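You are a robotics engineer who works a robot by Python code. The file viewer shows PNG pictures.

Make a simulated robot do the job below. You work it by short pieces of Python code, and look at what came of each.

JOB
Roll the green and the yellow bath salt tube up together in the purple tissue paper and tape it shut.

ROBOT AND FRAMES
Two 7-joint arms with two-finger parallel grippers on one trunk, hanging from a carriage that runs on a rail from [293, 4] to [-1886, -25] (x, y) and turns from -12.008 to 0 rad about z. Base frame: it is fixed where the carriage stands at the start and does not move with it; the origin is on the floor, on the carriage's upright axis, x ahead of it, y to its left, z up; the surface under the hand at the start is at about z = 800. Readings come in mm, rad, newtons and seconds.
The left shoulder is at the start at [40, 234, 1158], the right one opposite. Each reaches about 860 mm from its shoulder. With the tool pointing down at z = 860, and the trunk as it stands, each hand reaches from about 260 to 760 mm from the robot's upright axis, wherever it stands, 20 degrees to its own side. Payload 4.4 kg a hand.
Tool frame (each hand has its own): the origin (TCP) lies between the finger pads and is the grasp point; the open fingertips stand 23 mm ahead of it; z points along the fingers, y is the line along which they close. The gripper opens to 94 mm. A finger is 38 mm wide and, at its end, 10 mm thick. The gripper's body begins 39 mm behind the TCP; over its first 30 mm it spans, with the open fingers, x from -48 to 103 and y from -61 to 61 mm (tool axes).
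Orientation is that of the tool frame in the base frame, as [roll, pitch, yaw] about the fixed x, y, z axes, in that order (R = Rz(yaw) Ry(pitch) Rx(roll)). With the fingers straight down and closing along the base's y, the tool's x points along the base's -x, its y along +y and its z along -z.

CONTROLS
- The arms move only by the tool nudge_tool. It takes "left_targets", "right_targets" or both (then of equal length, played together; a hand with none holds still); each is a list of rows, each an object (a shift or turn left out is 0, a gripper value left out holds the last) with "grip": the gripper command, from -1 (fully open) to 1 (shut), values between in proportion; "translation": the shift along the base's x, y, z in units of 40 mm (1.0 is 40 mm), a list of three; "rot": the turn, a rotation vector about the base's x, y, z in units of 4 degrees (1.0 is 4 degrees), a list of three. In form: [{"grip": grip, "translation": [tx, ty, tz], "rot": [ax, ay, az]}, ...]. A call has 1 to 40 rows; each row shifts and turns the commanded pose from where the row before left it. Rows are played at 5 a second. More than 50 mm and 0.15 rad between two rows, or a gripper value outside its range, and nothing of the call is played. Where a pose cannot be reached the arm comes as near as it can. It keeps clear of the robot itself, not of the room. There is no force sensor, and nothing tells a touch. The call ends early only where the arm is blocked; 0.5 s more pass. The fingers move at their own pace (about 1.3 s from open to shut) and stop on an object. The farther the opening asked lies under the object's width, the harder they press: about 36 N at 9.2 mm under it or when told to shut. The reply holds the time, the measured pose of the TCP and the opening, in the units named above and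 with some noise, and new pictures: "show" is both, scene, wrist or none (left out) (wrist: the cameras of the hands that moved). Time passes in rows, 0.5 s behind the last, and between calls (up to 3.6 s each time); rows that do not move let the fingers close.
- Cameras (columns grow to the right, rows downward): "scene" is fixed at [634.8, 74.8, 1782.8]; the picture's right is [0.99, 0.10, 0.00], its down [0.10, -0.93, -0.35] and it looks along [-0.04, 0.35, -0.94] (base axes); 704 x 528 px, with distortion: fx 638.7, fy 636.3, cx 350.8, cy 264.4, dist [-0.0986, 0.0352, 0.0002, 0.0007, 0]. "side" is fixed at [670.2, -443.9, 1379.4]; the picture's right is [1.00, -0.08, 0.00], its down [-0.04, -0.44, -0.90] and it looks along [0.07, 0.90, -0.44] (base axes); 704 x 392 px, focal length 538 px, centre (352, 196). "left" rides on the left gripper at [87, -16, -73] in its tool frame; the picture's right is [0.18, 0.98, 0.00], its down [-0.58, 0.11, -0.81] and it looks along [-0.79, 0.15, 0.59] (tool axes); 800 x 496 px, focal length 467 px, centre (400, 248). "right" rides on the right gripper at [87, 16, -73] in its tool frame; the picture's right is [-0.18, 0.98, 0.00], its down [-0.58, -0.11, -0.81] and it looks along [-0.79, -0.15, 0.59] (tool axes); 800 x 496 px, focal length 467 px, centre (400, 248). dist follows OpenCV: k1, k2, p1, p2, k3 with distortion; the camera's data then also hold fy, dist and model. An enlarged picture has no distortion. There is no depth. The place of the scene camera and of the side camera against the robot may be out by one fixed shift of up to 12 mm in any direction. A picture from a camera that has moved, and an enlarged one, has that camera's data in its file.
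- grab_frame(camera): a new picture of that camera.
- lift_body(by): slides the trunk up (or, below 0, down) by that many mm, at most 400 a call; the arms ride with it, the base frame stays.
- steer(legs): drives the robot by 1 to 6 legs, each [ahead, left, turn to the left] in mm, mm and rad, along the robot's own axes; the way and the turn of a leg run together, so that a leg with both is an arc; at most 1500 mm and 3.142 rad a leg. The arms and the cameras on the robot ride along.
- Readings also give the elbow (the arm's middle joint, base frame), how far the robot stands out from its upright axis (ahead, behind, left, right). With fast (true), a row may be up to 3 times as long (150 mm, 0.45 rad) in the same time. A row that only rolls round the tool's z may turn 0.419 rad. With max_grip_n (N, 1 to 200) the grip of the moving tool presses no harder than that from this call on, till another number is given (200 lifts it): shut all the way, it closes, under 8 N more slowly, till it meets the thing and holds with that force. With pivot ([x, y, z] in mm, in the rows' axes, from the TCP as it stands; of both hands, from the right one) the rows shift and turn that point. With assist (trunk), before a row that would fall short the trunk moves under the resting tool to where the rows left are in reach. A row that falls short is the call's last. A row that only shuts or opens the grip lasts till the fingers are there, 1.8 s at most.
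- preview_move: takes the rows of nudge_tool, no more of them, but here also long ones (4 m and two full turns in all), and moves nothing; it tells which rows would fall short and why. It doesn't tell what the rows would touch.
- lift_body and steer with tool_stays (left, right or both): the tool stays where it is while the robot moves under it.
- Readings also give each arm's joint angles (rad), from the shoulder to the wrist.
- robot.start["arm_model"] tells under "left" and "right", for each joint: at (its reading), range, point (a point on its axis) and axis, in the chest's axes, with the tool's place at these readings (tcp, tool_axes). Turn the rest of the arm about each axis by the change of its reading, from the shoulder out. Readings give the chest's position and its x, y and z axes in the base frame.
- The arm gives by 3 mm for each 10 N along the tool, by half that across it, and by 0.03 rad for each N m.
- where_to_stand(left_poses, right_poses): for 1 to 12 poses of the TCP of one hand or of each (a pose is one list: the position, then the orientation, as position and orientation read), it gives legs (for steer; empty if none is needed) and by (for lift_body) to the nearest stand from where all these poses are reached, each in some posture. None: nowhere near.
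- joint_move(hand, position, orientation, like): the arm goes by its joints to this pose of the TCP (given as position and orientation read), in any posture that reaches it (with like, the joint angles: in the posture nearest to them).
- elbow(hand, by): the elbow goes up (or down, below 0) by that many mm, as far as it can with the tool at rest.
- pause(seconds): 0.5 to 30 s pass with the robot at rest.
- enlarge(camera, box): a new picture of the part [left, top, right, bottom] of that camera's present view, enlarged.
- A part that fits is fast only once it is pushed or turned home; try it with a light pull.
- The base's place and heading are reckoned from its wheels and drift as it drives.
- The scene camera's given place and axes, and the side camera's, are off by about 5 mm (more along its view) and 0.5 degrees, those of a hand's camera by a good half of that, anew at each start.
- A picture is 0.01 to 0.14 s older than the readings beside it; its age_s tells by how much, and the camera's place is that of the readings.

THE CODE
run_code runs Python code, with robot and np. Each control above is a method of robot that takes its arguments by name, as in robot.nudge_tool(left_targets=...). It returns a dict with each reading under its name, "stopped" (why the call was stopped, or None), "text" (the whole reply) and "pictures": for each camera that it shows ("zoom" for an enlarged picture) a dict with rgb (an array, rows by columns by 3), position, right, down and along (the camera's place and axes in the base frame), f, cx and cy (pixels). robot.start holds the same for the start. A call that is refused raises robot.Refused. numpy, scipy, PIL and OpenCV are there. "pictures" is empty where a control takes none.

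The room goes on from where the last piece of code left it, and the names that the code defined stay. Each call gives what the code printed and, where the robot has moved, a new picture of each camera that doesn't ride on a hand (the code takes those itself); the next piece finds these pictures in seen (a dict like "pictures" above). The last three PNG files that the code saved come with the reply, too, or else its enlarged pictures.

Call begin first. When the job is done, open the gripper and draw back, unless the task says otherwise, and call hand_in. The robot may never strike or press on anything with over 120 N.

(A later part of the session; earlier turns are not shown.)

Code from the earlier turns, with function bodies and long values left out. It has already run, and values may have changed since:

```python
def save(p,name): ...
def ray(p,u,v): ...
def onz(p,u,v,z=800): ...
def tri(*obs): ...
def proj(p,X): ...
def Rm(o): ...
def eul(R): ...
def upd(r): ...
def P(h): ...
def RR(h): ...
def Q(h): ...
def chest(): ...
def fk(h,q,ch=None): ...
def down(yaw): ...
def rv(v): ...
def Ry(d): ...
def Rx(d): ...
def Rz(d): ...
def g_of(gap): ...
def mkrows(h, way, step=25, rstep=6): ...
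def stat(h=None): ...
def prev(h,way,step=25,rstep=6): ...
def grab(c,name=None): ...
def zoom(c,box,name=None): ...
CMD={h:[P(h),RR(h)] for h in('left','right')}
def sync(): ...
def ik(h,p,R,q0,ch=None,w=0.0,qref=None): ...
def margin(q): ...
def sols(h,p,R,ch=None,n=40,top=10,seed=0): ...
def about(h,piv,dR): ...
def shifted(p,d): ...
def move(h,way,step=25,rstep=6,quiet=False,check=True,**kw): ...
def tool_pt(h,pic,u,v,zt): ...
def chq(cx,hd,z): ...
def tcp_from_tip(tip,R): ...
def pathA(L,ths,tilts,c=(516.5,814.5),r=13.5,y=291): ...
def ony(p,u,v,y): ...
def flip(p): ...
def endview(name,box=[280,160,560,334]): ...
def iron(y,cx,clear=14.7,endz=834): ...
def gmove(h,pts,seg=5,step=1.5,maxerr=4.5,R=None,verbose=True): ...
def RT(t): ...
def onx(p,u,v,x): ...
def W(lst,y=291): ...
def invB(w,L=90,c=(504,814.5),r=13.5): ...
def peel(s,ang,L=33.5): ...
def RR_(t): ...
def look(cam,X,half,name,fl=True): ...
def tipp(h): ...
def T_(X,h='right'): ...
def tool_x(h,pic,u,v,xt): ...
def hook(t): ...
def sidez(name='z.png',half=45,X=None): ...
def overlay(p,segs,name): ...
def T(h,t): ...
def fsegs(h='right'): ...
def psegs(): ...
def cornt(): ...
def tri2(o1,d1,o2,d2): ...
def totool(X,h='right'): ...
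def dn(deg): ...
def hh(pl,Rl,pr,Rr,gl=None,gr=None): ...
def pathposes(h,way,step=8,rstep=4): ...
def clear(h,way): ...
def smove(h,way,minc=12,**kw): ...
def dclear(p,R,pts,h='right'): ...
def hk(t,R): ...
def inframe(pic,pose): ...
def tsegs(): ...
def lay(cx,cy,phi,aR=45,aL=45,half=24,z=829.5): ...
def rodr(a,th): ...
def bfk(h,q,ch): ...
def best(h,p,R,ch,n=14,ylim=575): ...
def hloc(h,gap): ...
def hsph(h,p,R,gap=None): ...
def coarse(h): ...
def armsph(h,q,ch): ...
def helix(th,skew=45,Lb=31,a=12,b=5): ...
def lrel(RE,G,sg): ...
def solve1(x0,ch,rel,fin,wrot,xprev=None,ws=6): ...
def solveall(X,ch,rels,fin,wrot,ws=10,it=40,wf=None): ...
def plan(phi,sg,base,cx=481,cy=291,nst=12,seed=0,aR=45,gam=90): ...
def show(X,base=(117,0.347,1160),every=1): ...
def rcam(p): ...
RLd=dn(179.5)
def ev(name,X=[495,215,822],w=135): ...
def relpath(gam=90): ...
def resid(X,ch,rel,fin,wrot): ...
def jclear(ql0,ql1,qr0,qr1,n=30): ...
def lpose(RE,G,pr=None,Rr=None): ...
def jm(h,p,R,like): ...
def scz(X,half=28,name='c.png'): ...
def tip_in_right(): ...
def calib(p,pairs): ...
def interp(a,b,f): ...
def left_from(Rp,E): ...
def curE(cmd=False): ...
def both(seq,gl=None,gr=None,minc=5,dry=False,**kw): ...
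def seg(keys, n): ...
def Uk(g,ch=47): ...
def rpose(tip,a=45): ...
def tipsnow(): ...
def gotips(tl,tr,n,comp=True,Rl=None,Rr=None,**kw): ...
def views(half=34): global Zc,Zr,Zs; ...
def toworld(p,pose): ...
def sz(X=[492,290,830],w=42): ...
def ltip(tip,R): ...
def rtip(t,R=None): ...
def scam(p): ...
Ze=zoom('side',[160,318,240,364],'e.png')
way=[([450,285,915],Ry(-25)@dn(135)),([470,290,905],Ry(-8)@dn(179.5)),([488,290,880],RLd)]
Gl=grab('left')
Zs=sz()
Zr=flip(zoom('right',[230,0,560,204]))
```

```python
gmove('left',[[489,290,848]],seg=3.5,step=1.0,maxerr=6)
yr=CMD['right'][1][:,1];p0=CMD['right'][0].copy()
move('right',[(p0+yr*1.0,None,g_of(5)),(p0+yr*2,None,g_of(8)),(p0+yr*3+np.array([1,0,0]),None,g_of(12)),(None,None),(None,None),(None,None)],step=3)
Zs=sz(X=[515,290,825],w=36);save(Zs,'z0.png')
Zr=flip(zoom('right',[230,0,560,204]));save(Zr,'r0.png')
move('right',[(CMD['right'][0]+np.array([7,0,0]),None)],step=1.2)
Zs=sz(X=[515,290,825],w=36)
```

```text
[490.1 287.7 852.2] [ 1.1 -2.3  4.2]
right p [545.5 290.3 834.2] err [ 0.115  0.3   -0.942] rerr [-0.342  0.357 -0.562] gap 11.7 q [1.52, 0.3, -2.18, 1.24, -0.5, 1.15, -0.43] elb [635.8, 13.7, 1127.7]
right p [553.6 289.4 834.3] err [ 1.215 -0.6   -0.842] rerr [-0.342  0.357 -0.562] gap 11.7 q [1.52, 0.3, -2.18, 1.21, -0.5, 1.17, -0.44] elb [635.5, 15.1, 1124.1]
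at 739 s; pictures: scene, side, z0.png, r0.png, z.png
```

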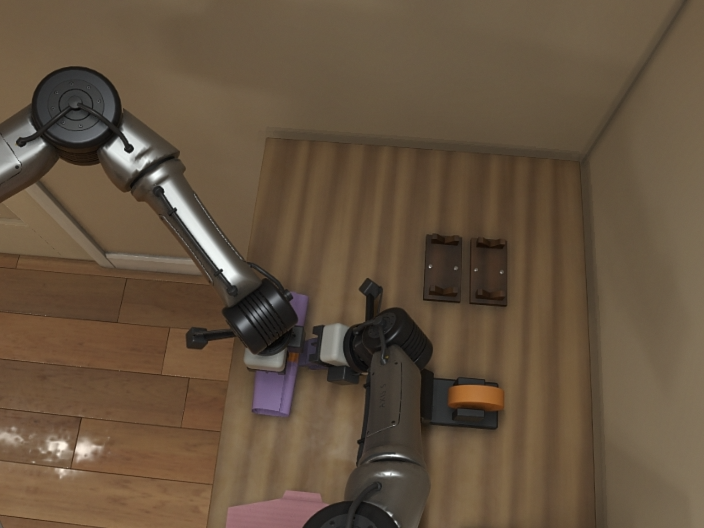

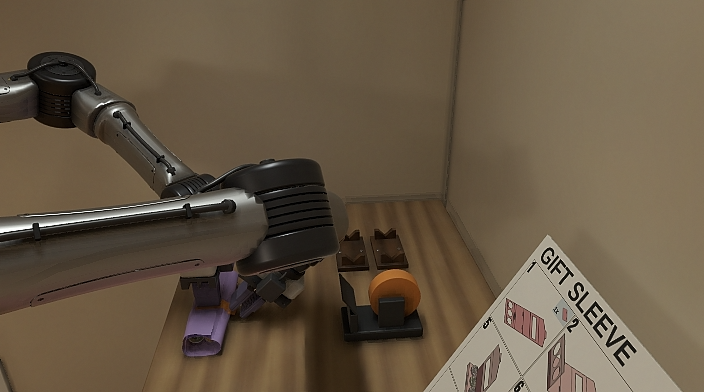

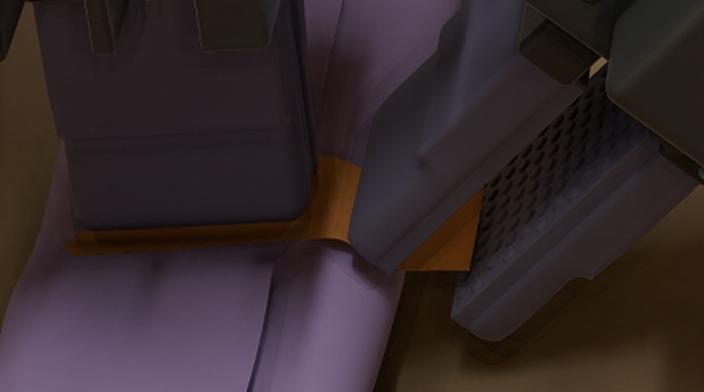

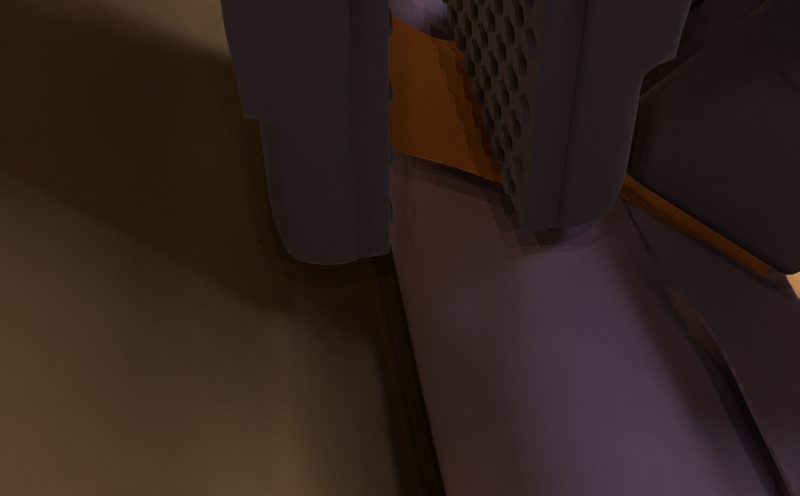

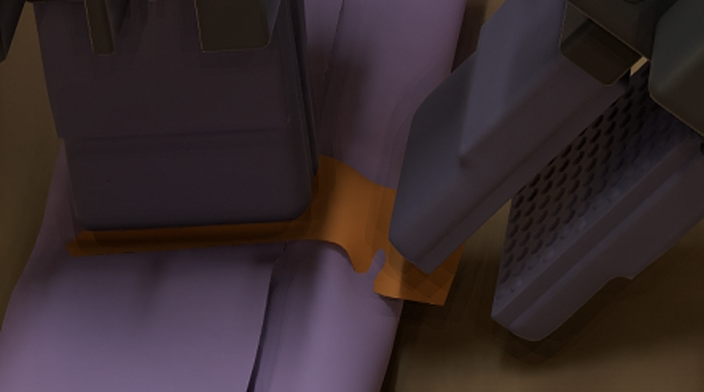

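```python
move('right',[(CMD['right'][0]+np.array([10,0,6]),None),(CMD['right'][0]+np.array([14,0,24]),None)],step=3)
move('right',[(None,None,1.0)]*4,max_grip_n=20)
Zs=sz(X=[512,290,825],w=36)
Zr=flip(zoom('right',[230,0,560,204]));save(Zr,'r.png')
Ze=zoom('side',[160,318,240,364],'e.png')
```

```text
right p [565.9 289.2 859.2] err [-0.485 -0.8    0.058] rerr [-0.343  0.242 -0.562] gap 11.7 q [1.56, 0.32, -2.16, 1.21, -0.49, 1.22, -0.43] elb [638.9, 12.2, 1136.7]
right p [566.2 289.2 857.7] err [-0.185 -0.8   -1.442] rerr [-0.343  0.242 -0.562] gap 0.0 q [1.56, 0.32, -2.16, 1.21, -0.49, 1.22, -0.44] elb [637.9, 10.0, 1137.9]
at 743 s; pictures: scene, side, z.png, r.png, e.png
```

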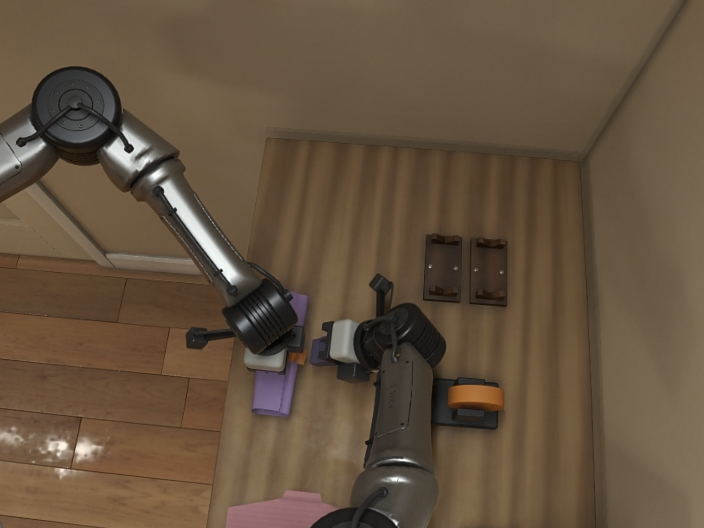

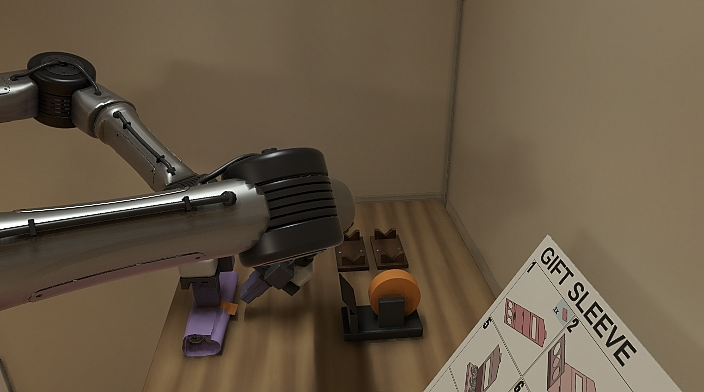

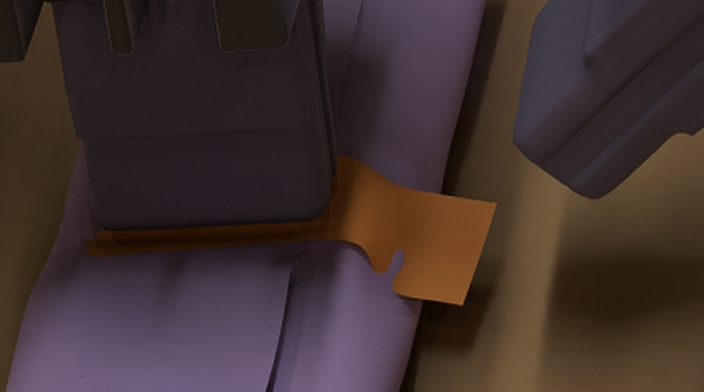

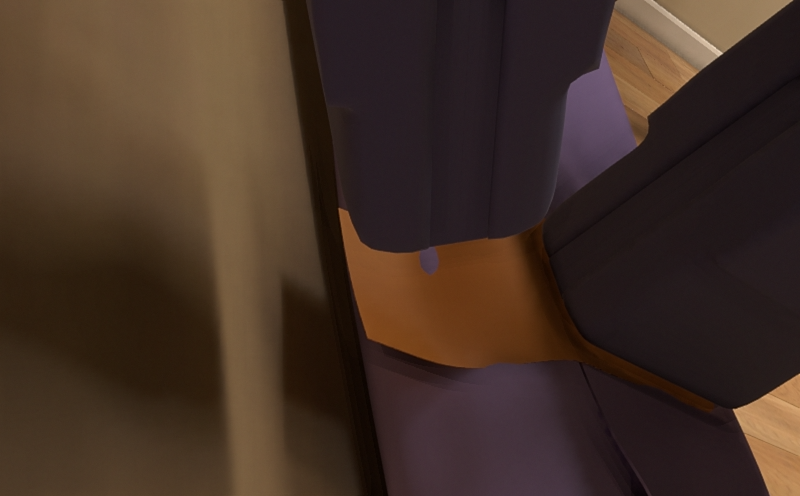

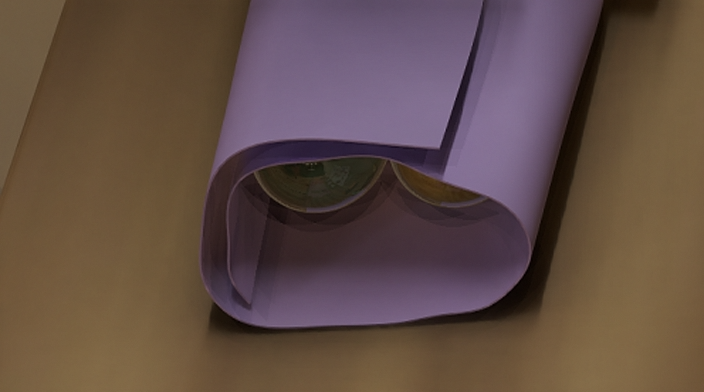

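```python
smove('right',[([592,290,890],None)],minc=-5,step=8)
move('left',[([489,290,858],RLd),([492,290,872],RLd)],step=2.5)
Zs=sz(X=[500,290,828],w=36);save(Zs,'z0.png')
smove('left',[([505,290,872],RLd)],minc=3,step=5)
gmove('left',[[504.5,290,855],[504.5,290,848.5]],seg=6,step=1.5,maxerr=5.5)
Zs=sz(X=[500,290,828],w=36)
Ze=zoom('side',[160,318,240,364],'e.png')
```

```text
hand-hand clearance 25 (np.int64(23), np.int64(20), array([570.654, 290.   , 864.285])) final eul deg [-135.   -0.   90.]
right p [591.1 291.  889.5] err [-0.9  1.  -0.5] rerr [-0.343  0.242 -0.562] gap 0.0 q [1.59, 0.34, -2.14, 1.16, -0.48, 1.3, -0.44] elb [644.1, 4.1, 1150.9]
left p [493.8 289.6 872.7] err [ 1.8 -0.4  0.7] rerr [-0.208 -0.285  0.064] gap 0.0 q [1.58, 0.19, -1.96, 1.67, 1.54, -1.18, 0.77] elb [254.8, 476.9, 1159.7]
hand-hand clearance 30 (np.int64(23), np.int64(20), array([505., 290., 872.])) final eul deg [180.   0. 180.]
left p [505.6 288.  873.5] err [ 0.6 -2.   1.5] rerr [-0.265 -0.17   0.065] gap 0.0 q [1.57, 0.17, -1.94, 1.62, 1.56, -1.19, 0.74] elb [261.9, 473.2, 1155.5]
   [505.5 288.9 867.2] [ 0.667 -1.1    0.867]
   [505.4 288.5 861.9] [ 0.733 -1.5    1.233]
   [506.2 288.9 857.8] [ 1.7 -1.1  2.8]
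   [506.1 289.1 854.1] [ 1.6  -0.9   2.35]
   [505.8 288.6 851. ] [ 1.3 -1.4  2.5]
at 753 s; pictures: scene, side, z0.png, z.png, e.png
```

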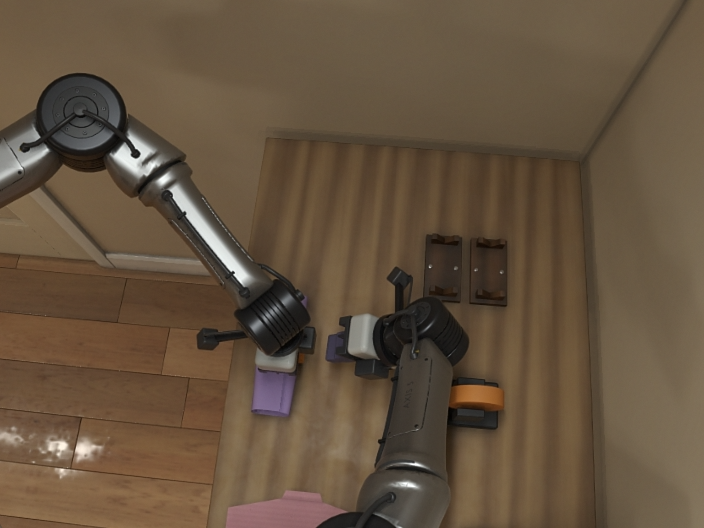

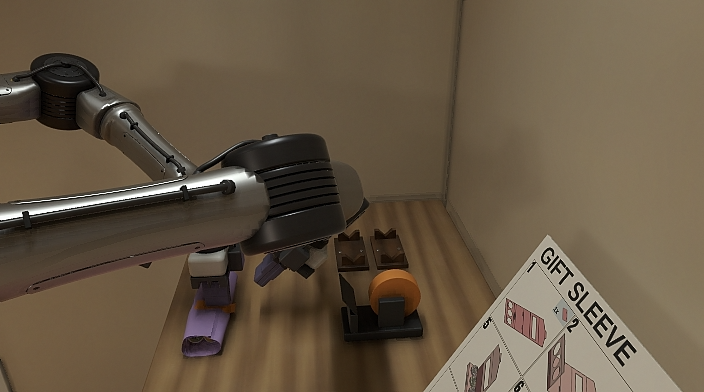

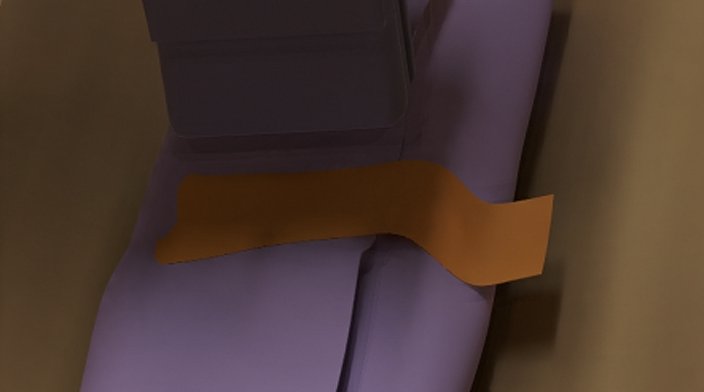

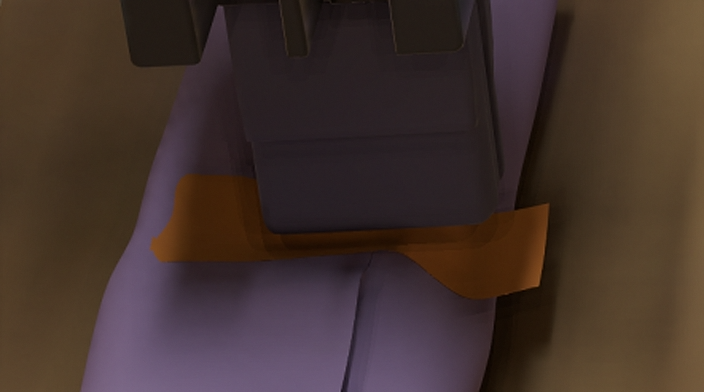

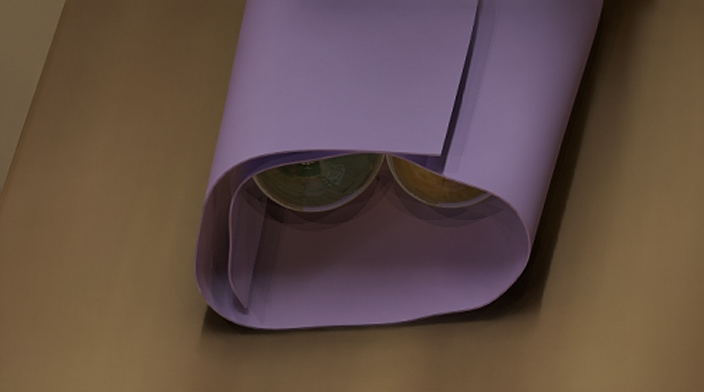

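```python
gmove('left',[[504.5,290,846.5]],seg=6,step=1.0,maxerr=6.5)
gmove('left',[[487,290,846.5]],seg=4.5,step=1.2,maxerr=7)
Zs=sz(X=[490,290,828],w=36);save(Zs,'z0.png')
gmove('left',[[469,290,846.5]],seg=4.5,step=1.2,maxerr=7)
Zs=sz(X=[482,290,828],w=36)
Ze=zoom('side',[150,318,230,364],'e.png')
```

```text
[508.1 288.  849.5] [ 3.6 -2.   3. ]
   [501.9 288.4 851.3] [ 1.775 -1.6    4.8  ]
   [496.4 288.7 850.4] [ 0.65 -1.3   3.9 ]
   [493.9 289.3 849.4] [ 2.525 -0.7    2.9  ]
   [488.9 290.  850.9] [1.9 0.  4.4]
   [486.1 289.6 851.4] [ 3.6 -0.4  4.9]
   [480.2 289.  851.4] [ 2.2 -1.   4.9]
   [477.5 290.4 851.2] [4.  0.4 4.7]
   [472.  289.1 851.6] [ 3.  -0.9  5.1]
at 762 s; pictures: scene, side, z0.png, z.png, e.png
```

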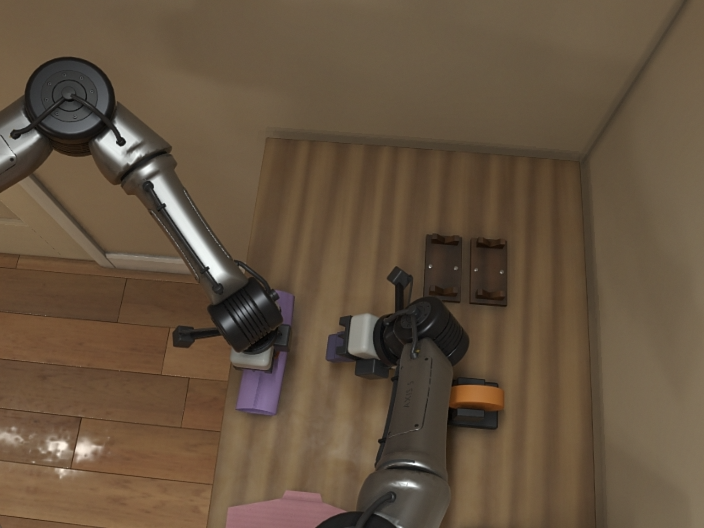

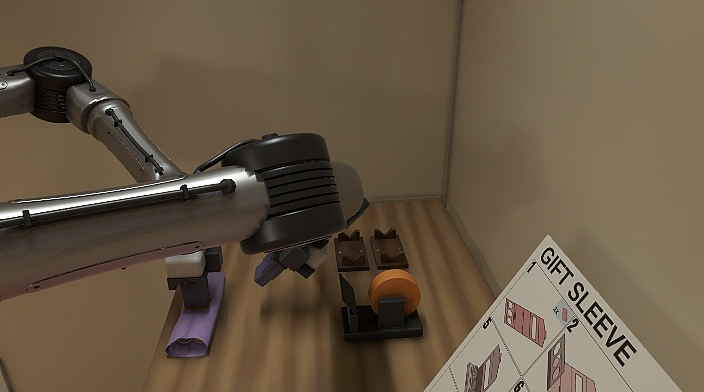

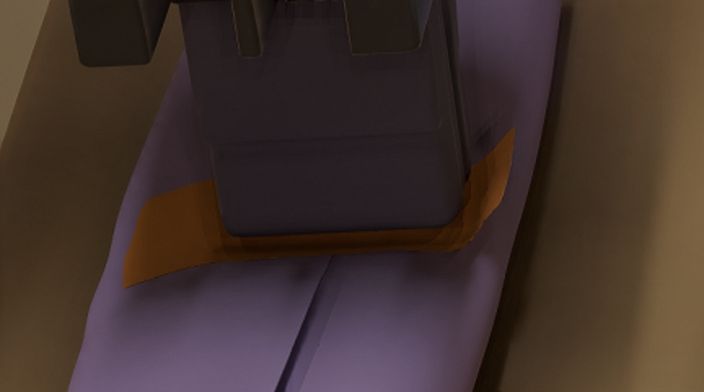

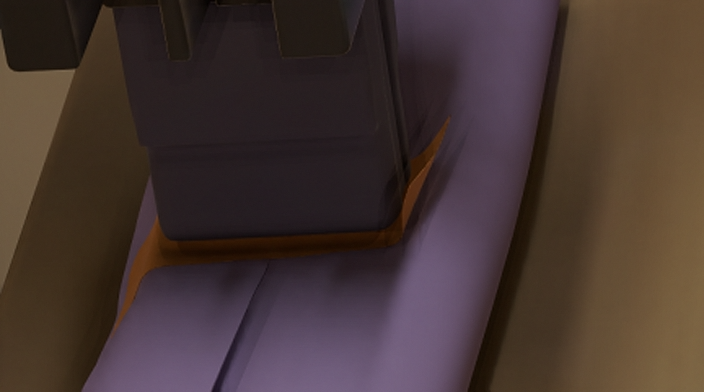

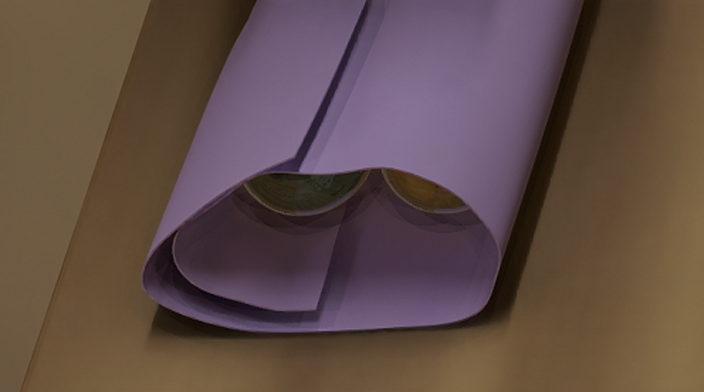

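```python
move('left',[([470,290,857],RLd)],step=2)
Zs=sz(X=[482,290,828],w=36);save(Zs,'z0.png')
move('left',[([491,290,857],RLd)],step=2.5)
Zs=sz(X=[482,290,828],w=36);save(Zs,'z1.png')
Ze=zoom('side',[150,318,230,364],'e.png')
```

```text
left p [471.4 289.2 859.7] err [ 1.4 -0.8  2.7] rerr [-0.265 -0.17   0.007] gap 0.0 q [1.57, 0.22, -1.98, 1.74, 1.5, -1.16, 0.82] elb [244.9, 484.8, 1152.3]
left p [493.1 288.9 858.5] err [ 2.1 -1.1  1.5] rerr [-0.265 -0.17   0.007] gap 0.0 q [1.55, 0.18, -1.96, 1.65, 1.52, -1.17, 0.77] elb [261.6, 480.5, 1148.4]
at 766 s; pictures: scene, side, z.png, z1.png, e.png
```

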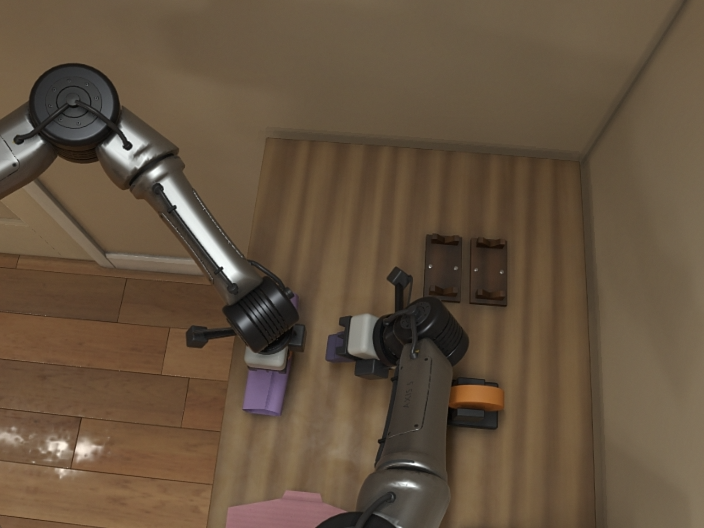

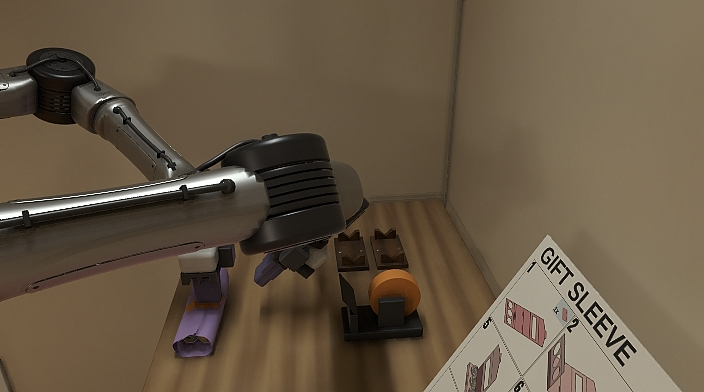

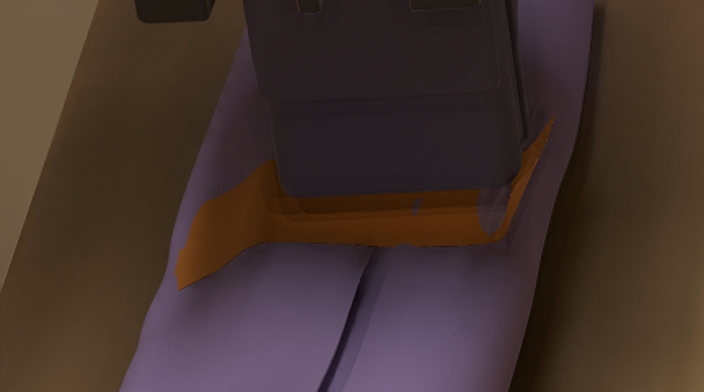

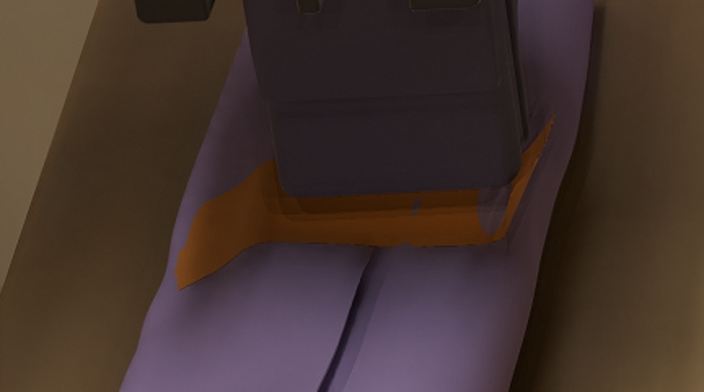

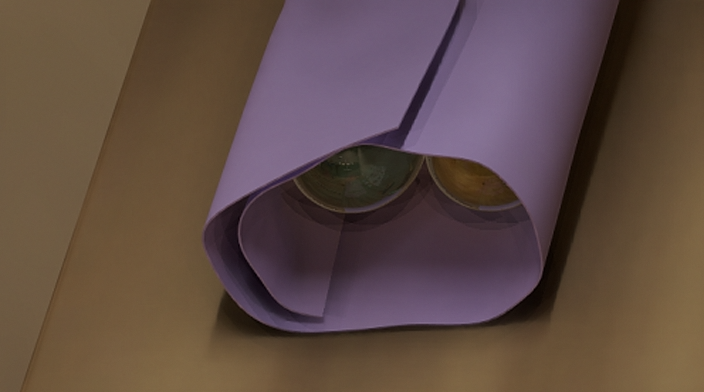

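```python
move('left',[([490,290,878],RLd)],step=3)
Zs=sz(X=[490,290,828],w=36);save(Zs,'z0.png')
Ze=zoom('side',[150,318,230,364],'e.png')
print('ref gap',ony(scam(Ze),425,160,227))
```

```text
left p [489.8 288.6 879.8] err [-0.2 -1.4  1.8] rerr [-0.265 -0.17   0.007] gap 0.0 q [1.58, 0.2, -1.94, 1.68, 1.54, -1.2, 0.78] elb [253.5, 484.5, 1161.3]
ref gap [482.046 227.    808.997]
at 768 s; pictures: scene, side, z.png, z0.png, e.png
```

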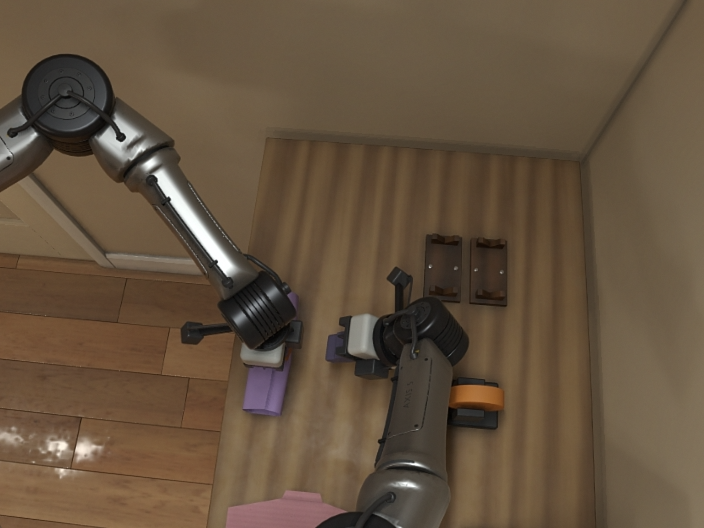

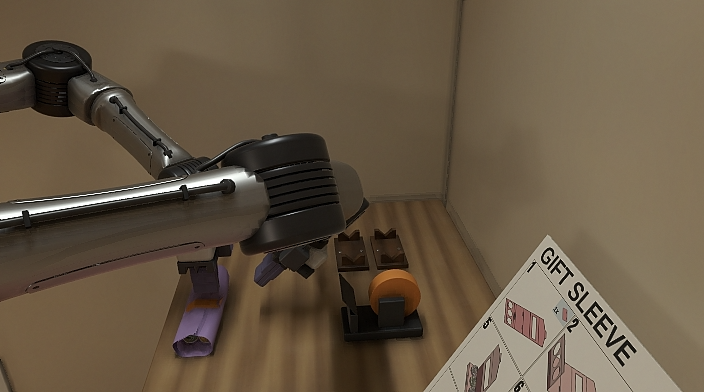

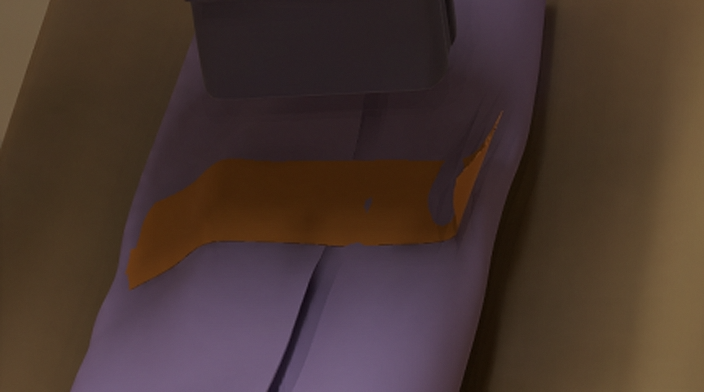

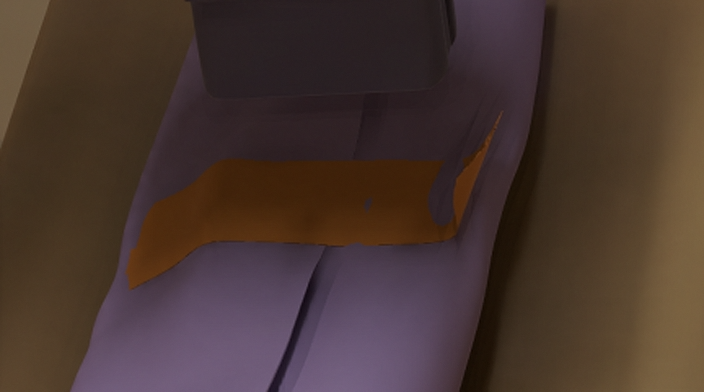

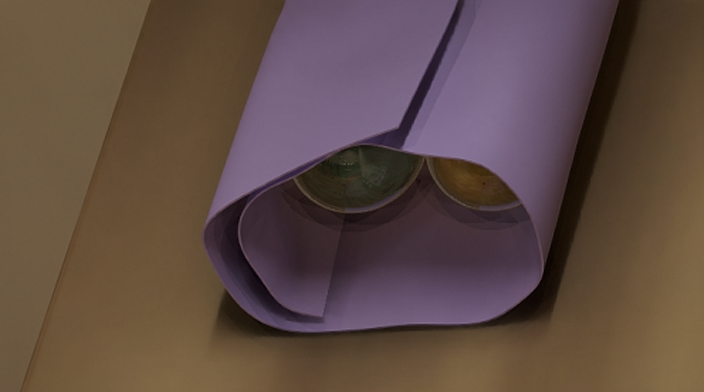

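```python
Sw=calib(Zs,[(T('left',[-19,-10,23]),(449,90)),(T('left',[19,-10,23]),(205,98))])
for n,uv,y in [('left end',(131,289),277),('seam',(326,246),277),('kink',(456,236),277),('tab far corner',(502,110),301)]: print(n,ony(Sw,*uv,y))
Zr=look('right',[505,290,832],75,'r.png',fl=True)
```

```text
shift [-6.686  7.599] res [-4.3 -1.4  4.3  1.4]
left end [453.847 277.    820.704]
seam [486.467 277.    827.442]
kink [507.791 277.    828.131]
tab far corner [513.047 301.    835.822]
px 348 26
at 768 s; pictures: r.png
```

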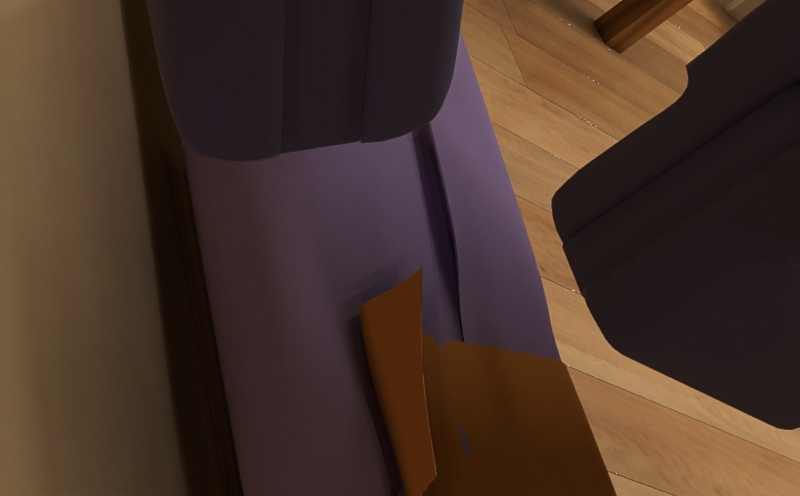

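```python
smove('left',[([509,289.5,876],RLd)],minc=3,step=5)
gmove('left',[[509,289.5,856],[508,289.5,846.5]],seg=5,step=1.3,maxerr=6.5,verbose=False)
print(P('left'))
Zs=sz(X=[495,290,828],w=36);save(Zs,'z0.png')
gmove('left',[[487,289.5,846.5]],seg=4.5,step=1.2,maxerr=7)
Zs=sz(X=[485,290,828],w=36);save(Zs,'z1.png')
Zr=look('right',[495,290,828],75,'r.png',fl=True)
```

```text
hand-hand clearance 26 (np.int64(23), np.int64(20), array([509. , 289.5, 876. ])) final eul deg [180.   0. 180.]
left p [510.7 289.  878.6] err [ 1.7 -0.5  2.6] rerr [-0.379 -0.169  0.007] gap 0.0 q [1.57, 0.16, -1.93, 1.6, 1.56, -1.21, 0.73] elb [262.5, 473.1, 1151.9]
[510.9 288.3 850. ]
   [506.4 288.6 850.5] [ 2.6 -0.9  4. ]
   [502.2 289.8 851.4] [2.6 0.3 4.9]
   [498.6 288.8 850.8] [ 3.2 -0.7  4.3]
   [494.1 289.  850.1] [ 2.9 -0.5  3.6]
   [489.9 288.9 851.2] [ 2.9 -0.6  4.7]
px 339 15
at 782 s; pictures: scene, side, z.png, z1.png, r.png
```

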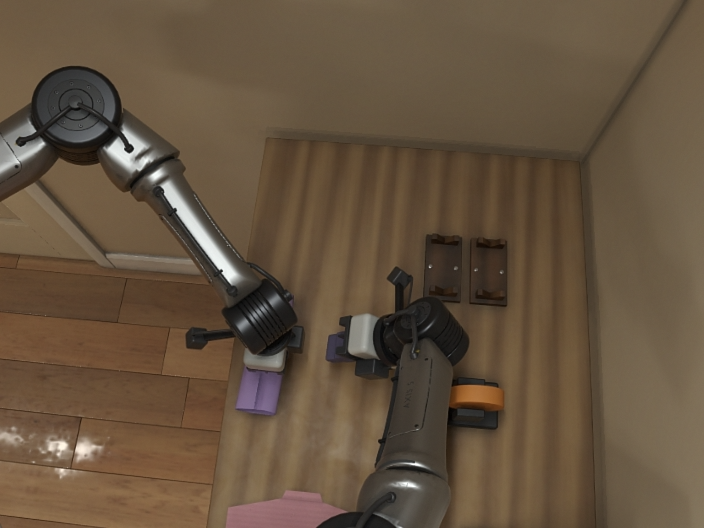

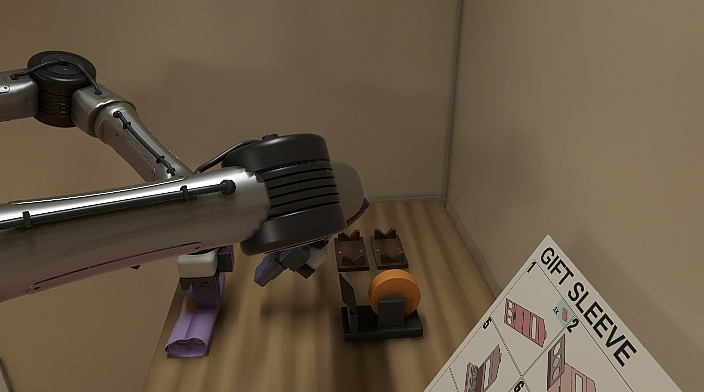

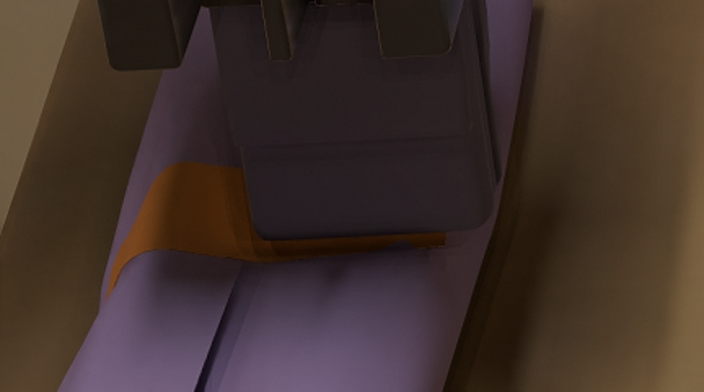

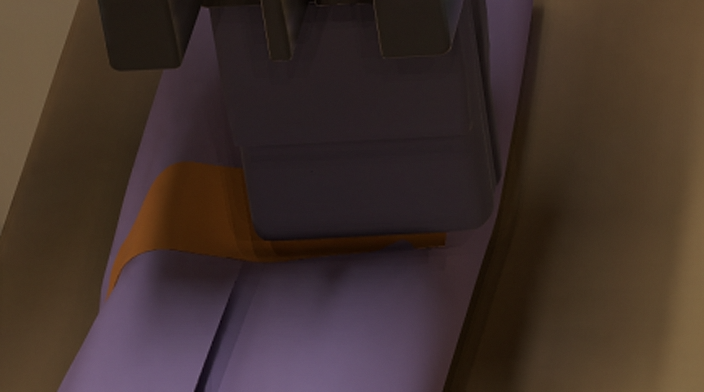

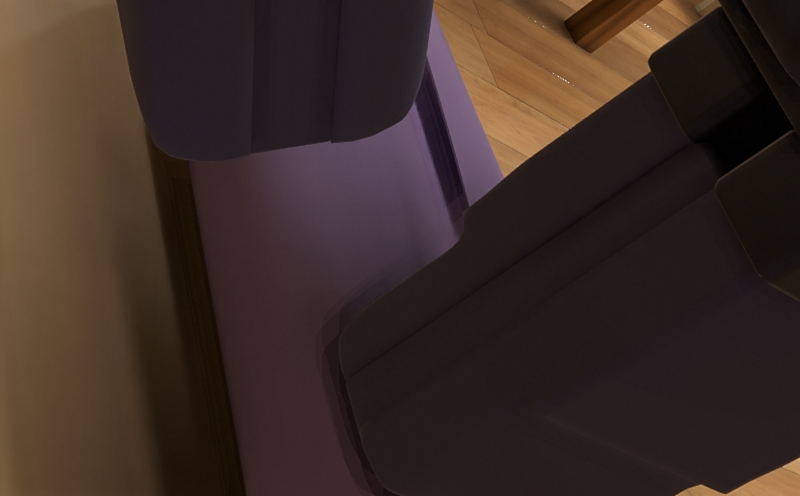

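```python
gmove('left',[[472,289.5,846.5]],seg=4.5,step=1.2,maxerr=7,verbose=False);print(P('left'))
Ze=zoom('side',[140,318,220,364],'e0.png');print('gap',ony(scam(Ze),400,165,227))
gmove('left',[[461,289.5,846.5]],seg=4.5,step=1.2,maxerr=7,verbose=False);print(P('left'))
Zs=sz(X=[468,290,828],w=36)
Ze=zoom('side',[140,318,220,364],'e.png')
```

```text
[478.  287.7 850.7]
gap [462.378 227.    809.236]
[466.3 288.4 851.5]
at 789 s; pictures: scene, side, e0.png, z.png, e.png
```

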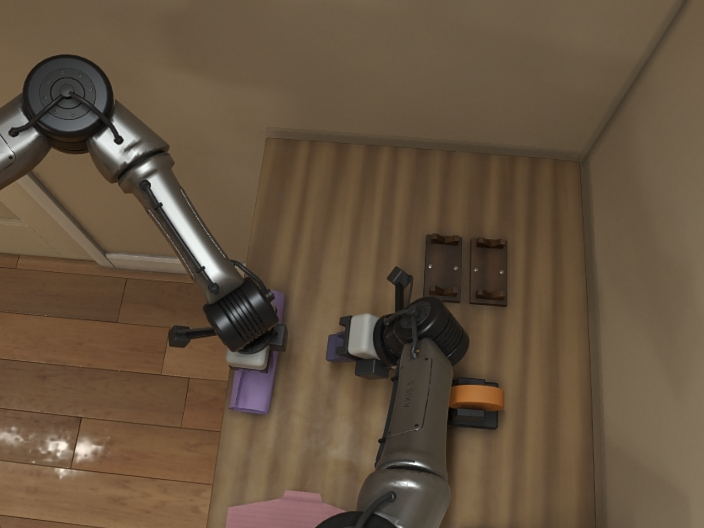

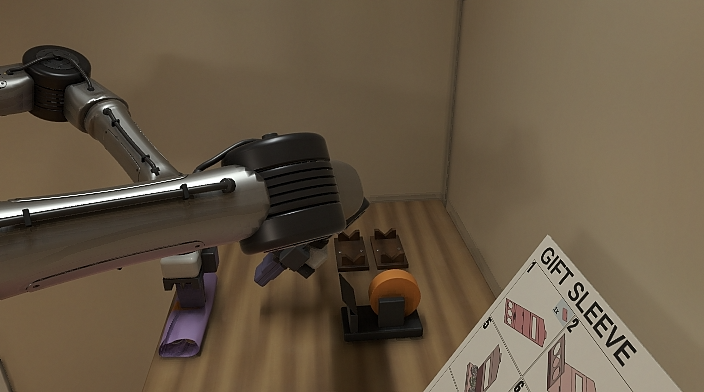

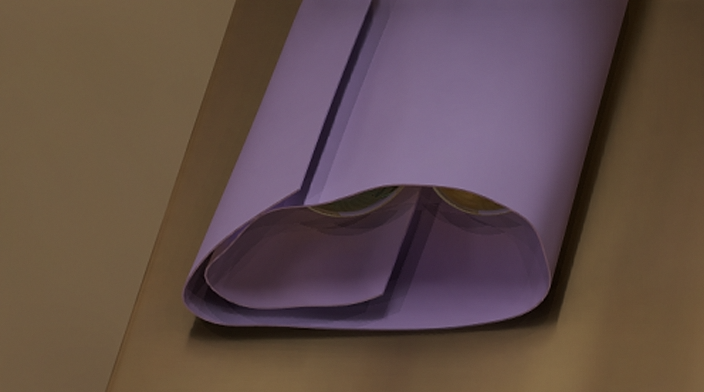

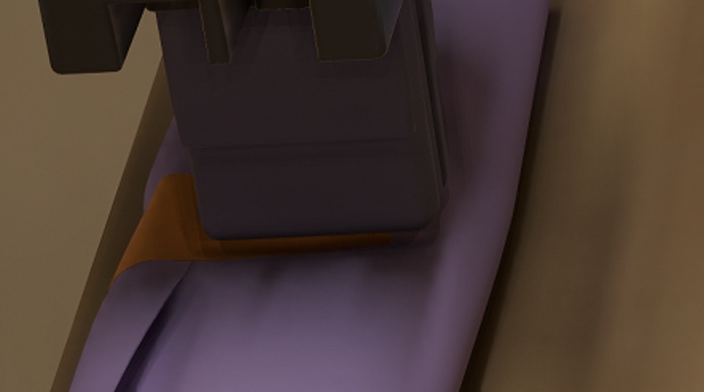

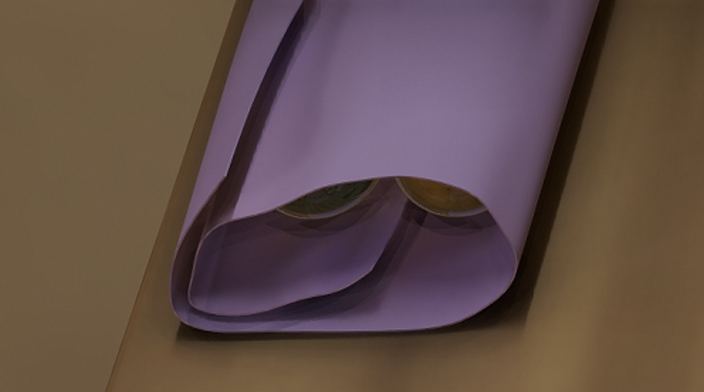

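```python
gmove('left',[[456,289.5,846.5]],seg=5,step=1.2,maxerr=7.5,verbose=False);print(P('left'))
gmove('left',[[475,289.5,846.5]],seg=5,step=1.5,maxerr=7.5,verbose=False);print(P('left'))
move('left',[([476,289.5,858],RLd),([474,289.5,876],RLd)],step=3)
Zs=sz(X=[475,290,828],w=36)
Ze=zoom('side',[140,318,220,364],'e.png')
Zr=look('right',[480,290,830],75,'r.png',fl=True)
```

```text
[459.9 288.6 851.4]
[480.1 288.9 850.1]
left p [476.9 288.  879. ] err [ 2.9 -1.5  3. ] rerr [-0.265 -0.169 -0.107] gap 0.0 q [1.59, 0.22, -1.96, 1.74, 1.52, -1.19, 0.81] elb [248.5, 485.5, 1161.6]
px 313 9
at 797 s; pictures: scene, side, z.png, e.png, r.png
```

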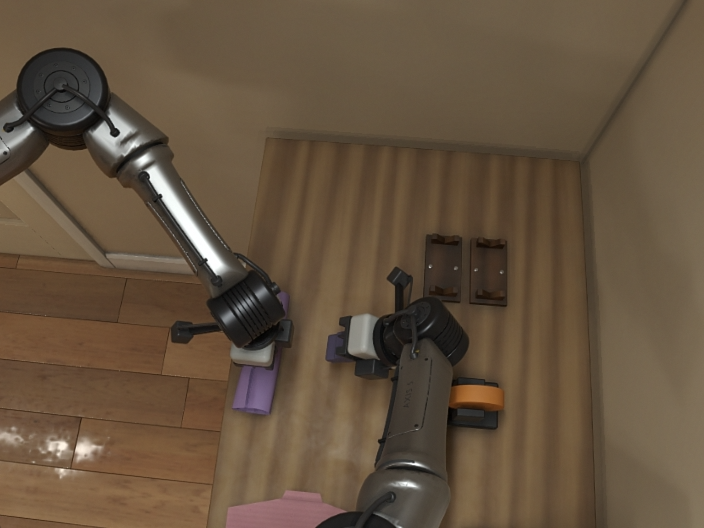

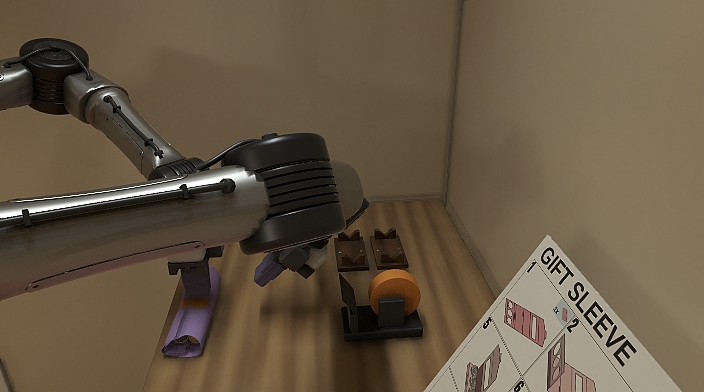

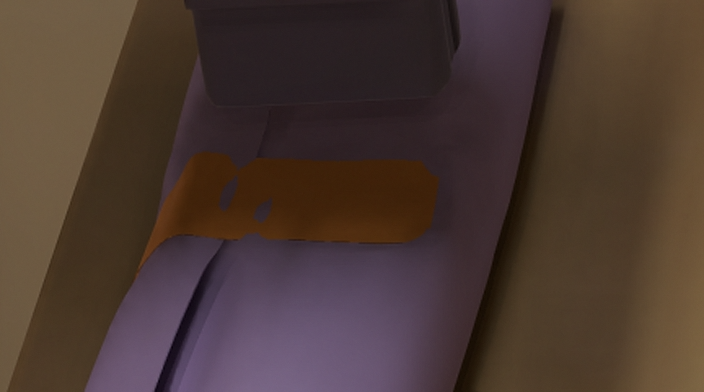

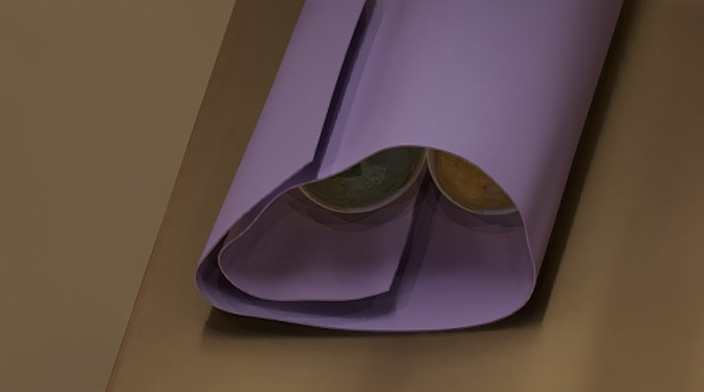

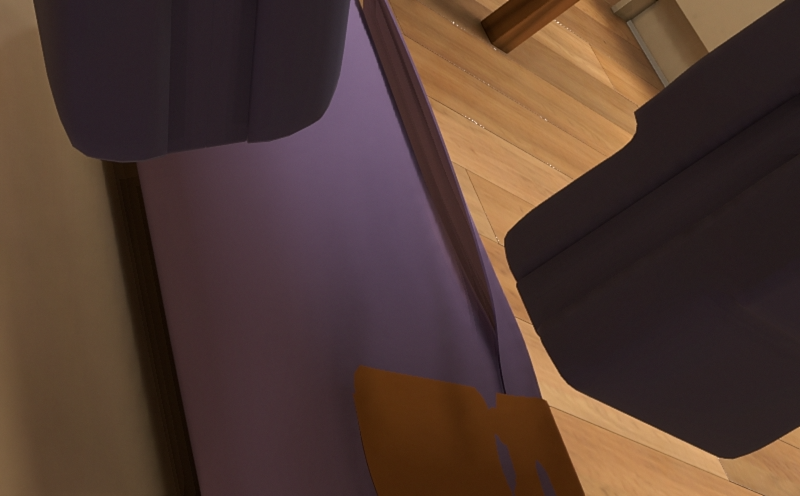

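```python
move('left',[([441,290,876],RLd)],step=6)
gmove('left',[[441,290,856],[441,290,847]],seg=5,step=1.5,maxerr=7.5,verbose=False);print(P('left'))
Zs=sz(X=[465,290,828],w=36);save(Zs,'z0.png')
gmove('left',[[470,290,847]],seg=5,step=1.3,maxerr=7.5,verbose=False);print(P('left'))
Zs=sz(X=[480,290,828],w=36);save(Zs,'z1.png')
Ze=zoom('side',[150,318,230,364],'e.png')
```

```text
left p [445.4 290.4 878.4] err [4.4 0.4 2.4] rerr [-0.323 -0.341  0.007] gap 0.0 q [1.6, 0.28, -1.97, 1.86, 1.48, -1.18, 0.88] elb [232.1, 502.5, 1164.0]
[444.5 289.3 851.2]
[473.3 288.9 852. ]
at 811 s; pictures: scene, side, z.png, z1.png, e.png
```

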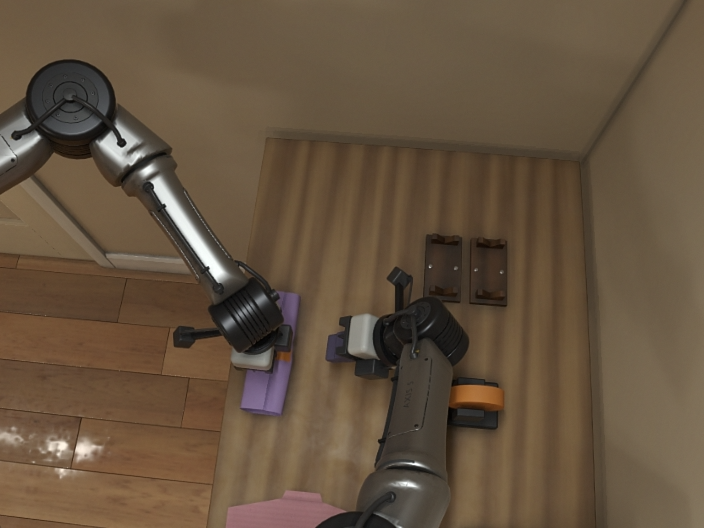

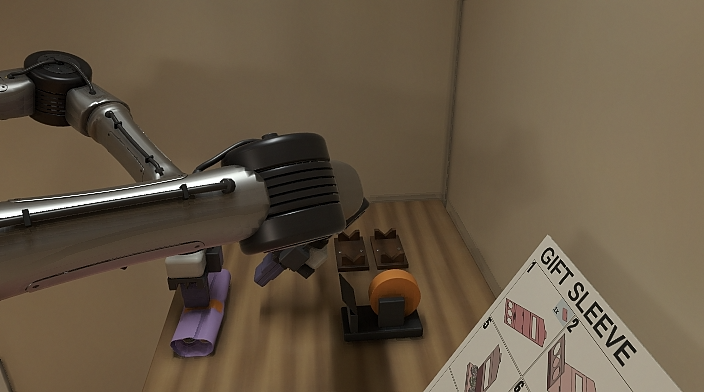

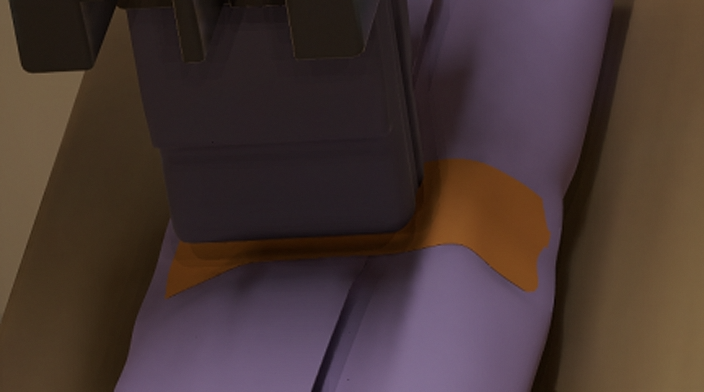

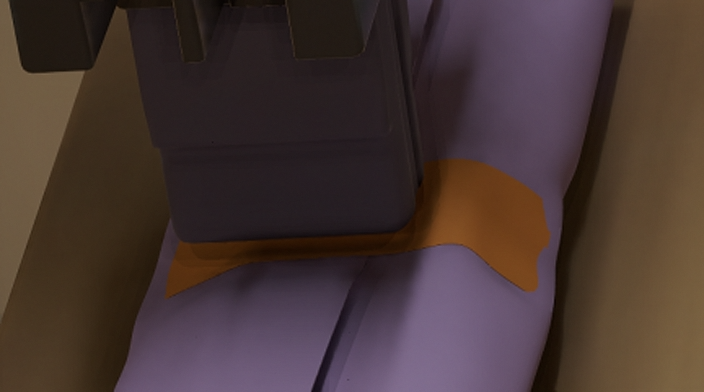

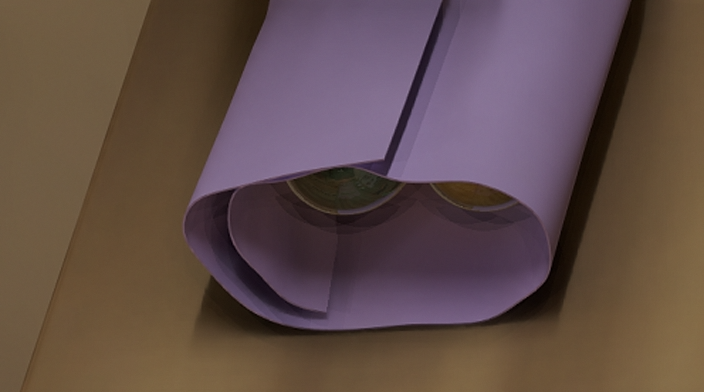

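```python
gmove('left',[[499,290,847]],seg=5,step=1.3,maxerr=7.5,verbose=False);print(P('left'))
Zs=sz(X=[497,290,828],w=36);save(Zs,'z0.png')
gmove('left',[[478,290,847]],seg=5,step=1.5,maxerr=7.5,verbose=False);print(P('left'))
move('left',[([478,290,856],RLd),([478,290,880],RLd)],step=3)
Zs=sz(X=[488,290,828],w=36)
Ze=zoom('side',[150,318,230,364],'e.png')
```

```text
[502.4 289.1 851.5]
[482.2 289.7 850.7]
left p [481.4 289.2 883.3] err [ 3.4 -0.8  3.3] rerr [-0.322 -0.169 -0.05 ] gap 0.0 q [1.58, 0.22, -1.93, 1.73, 1.52, -1.21, 0.8] elb [249.0, 488.9, 1160.1]
at 825 s; pictures: scene, side, z0.png, z.png, e.png
```

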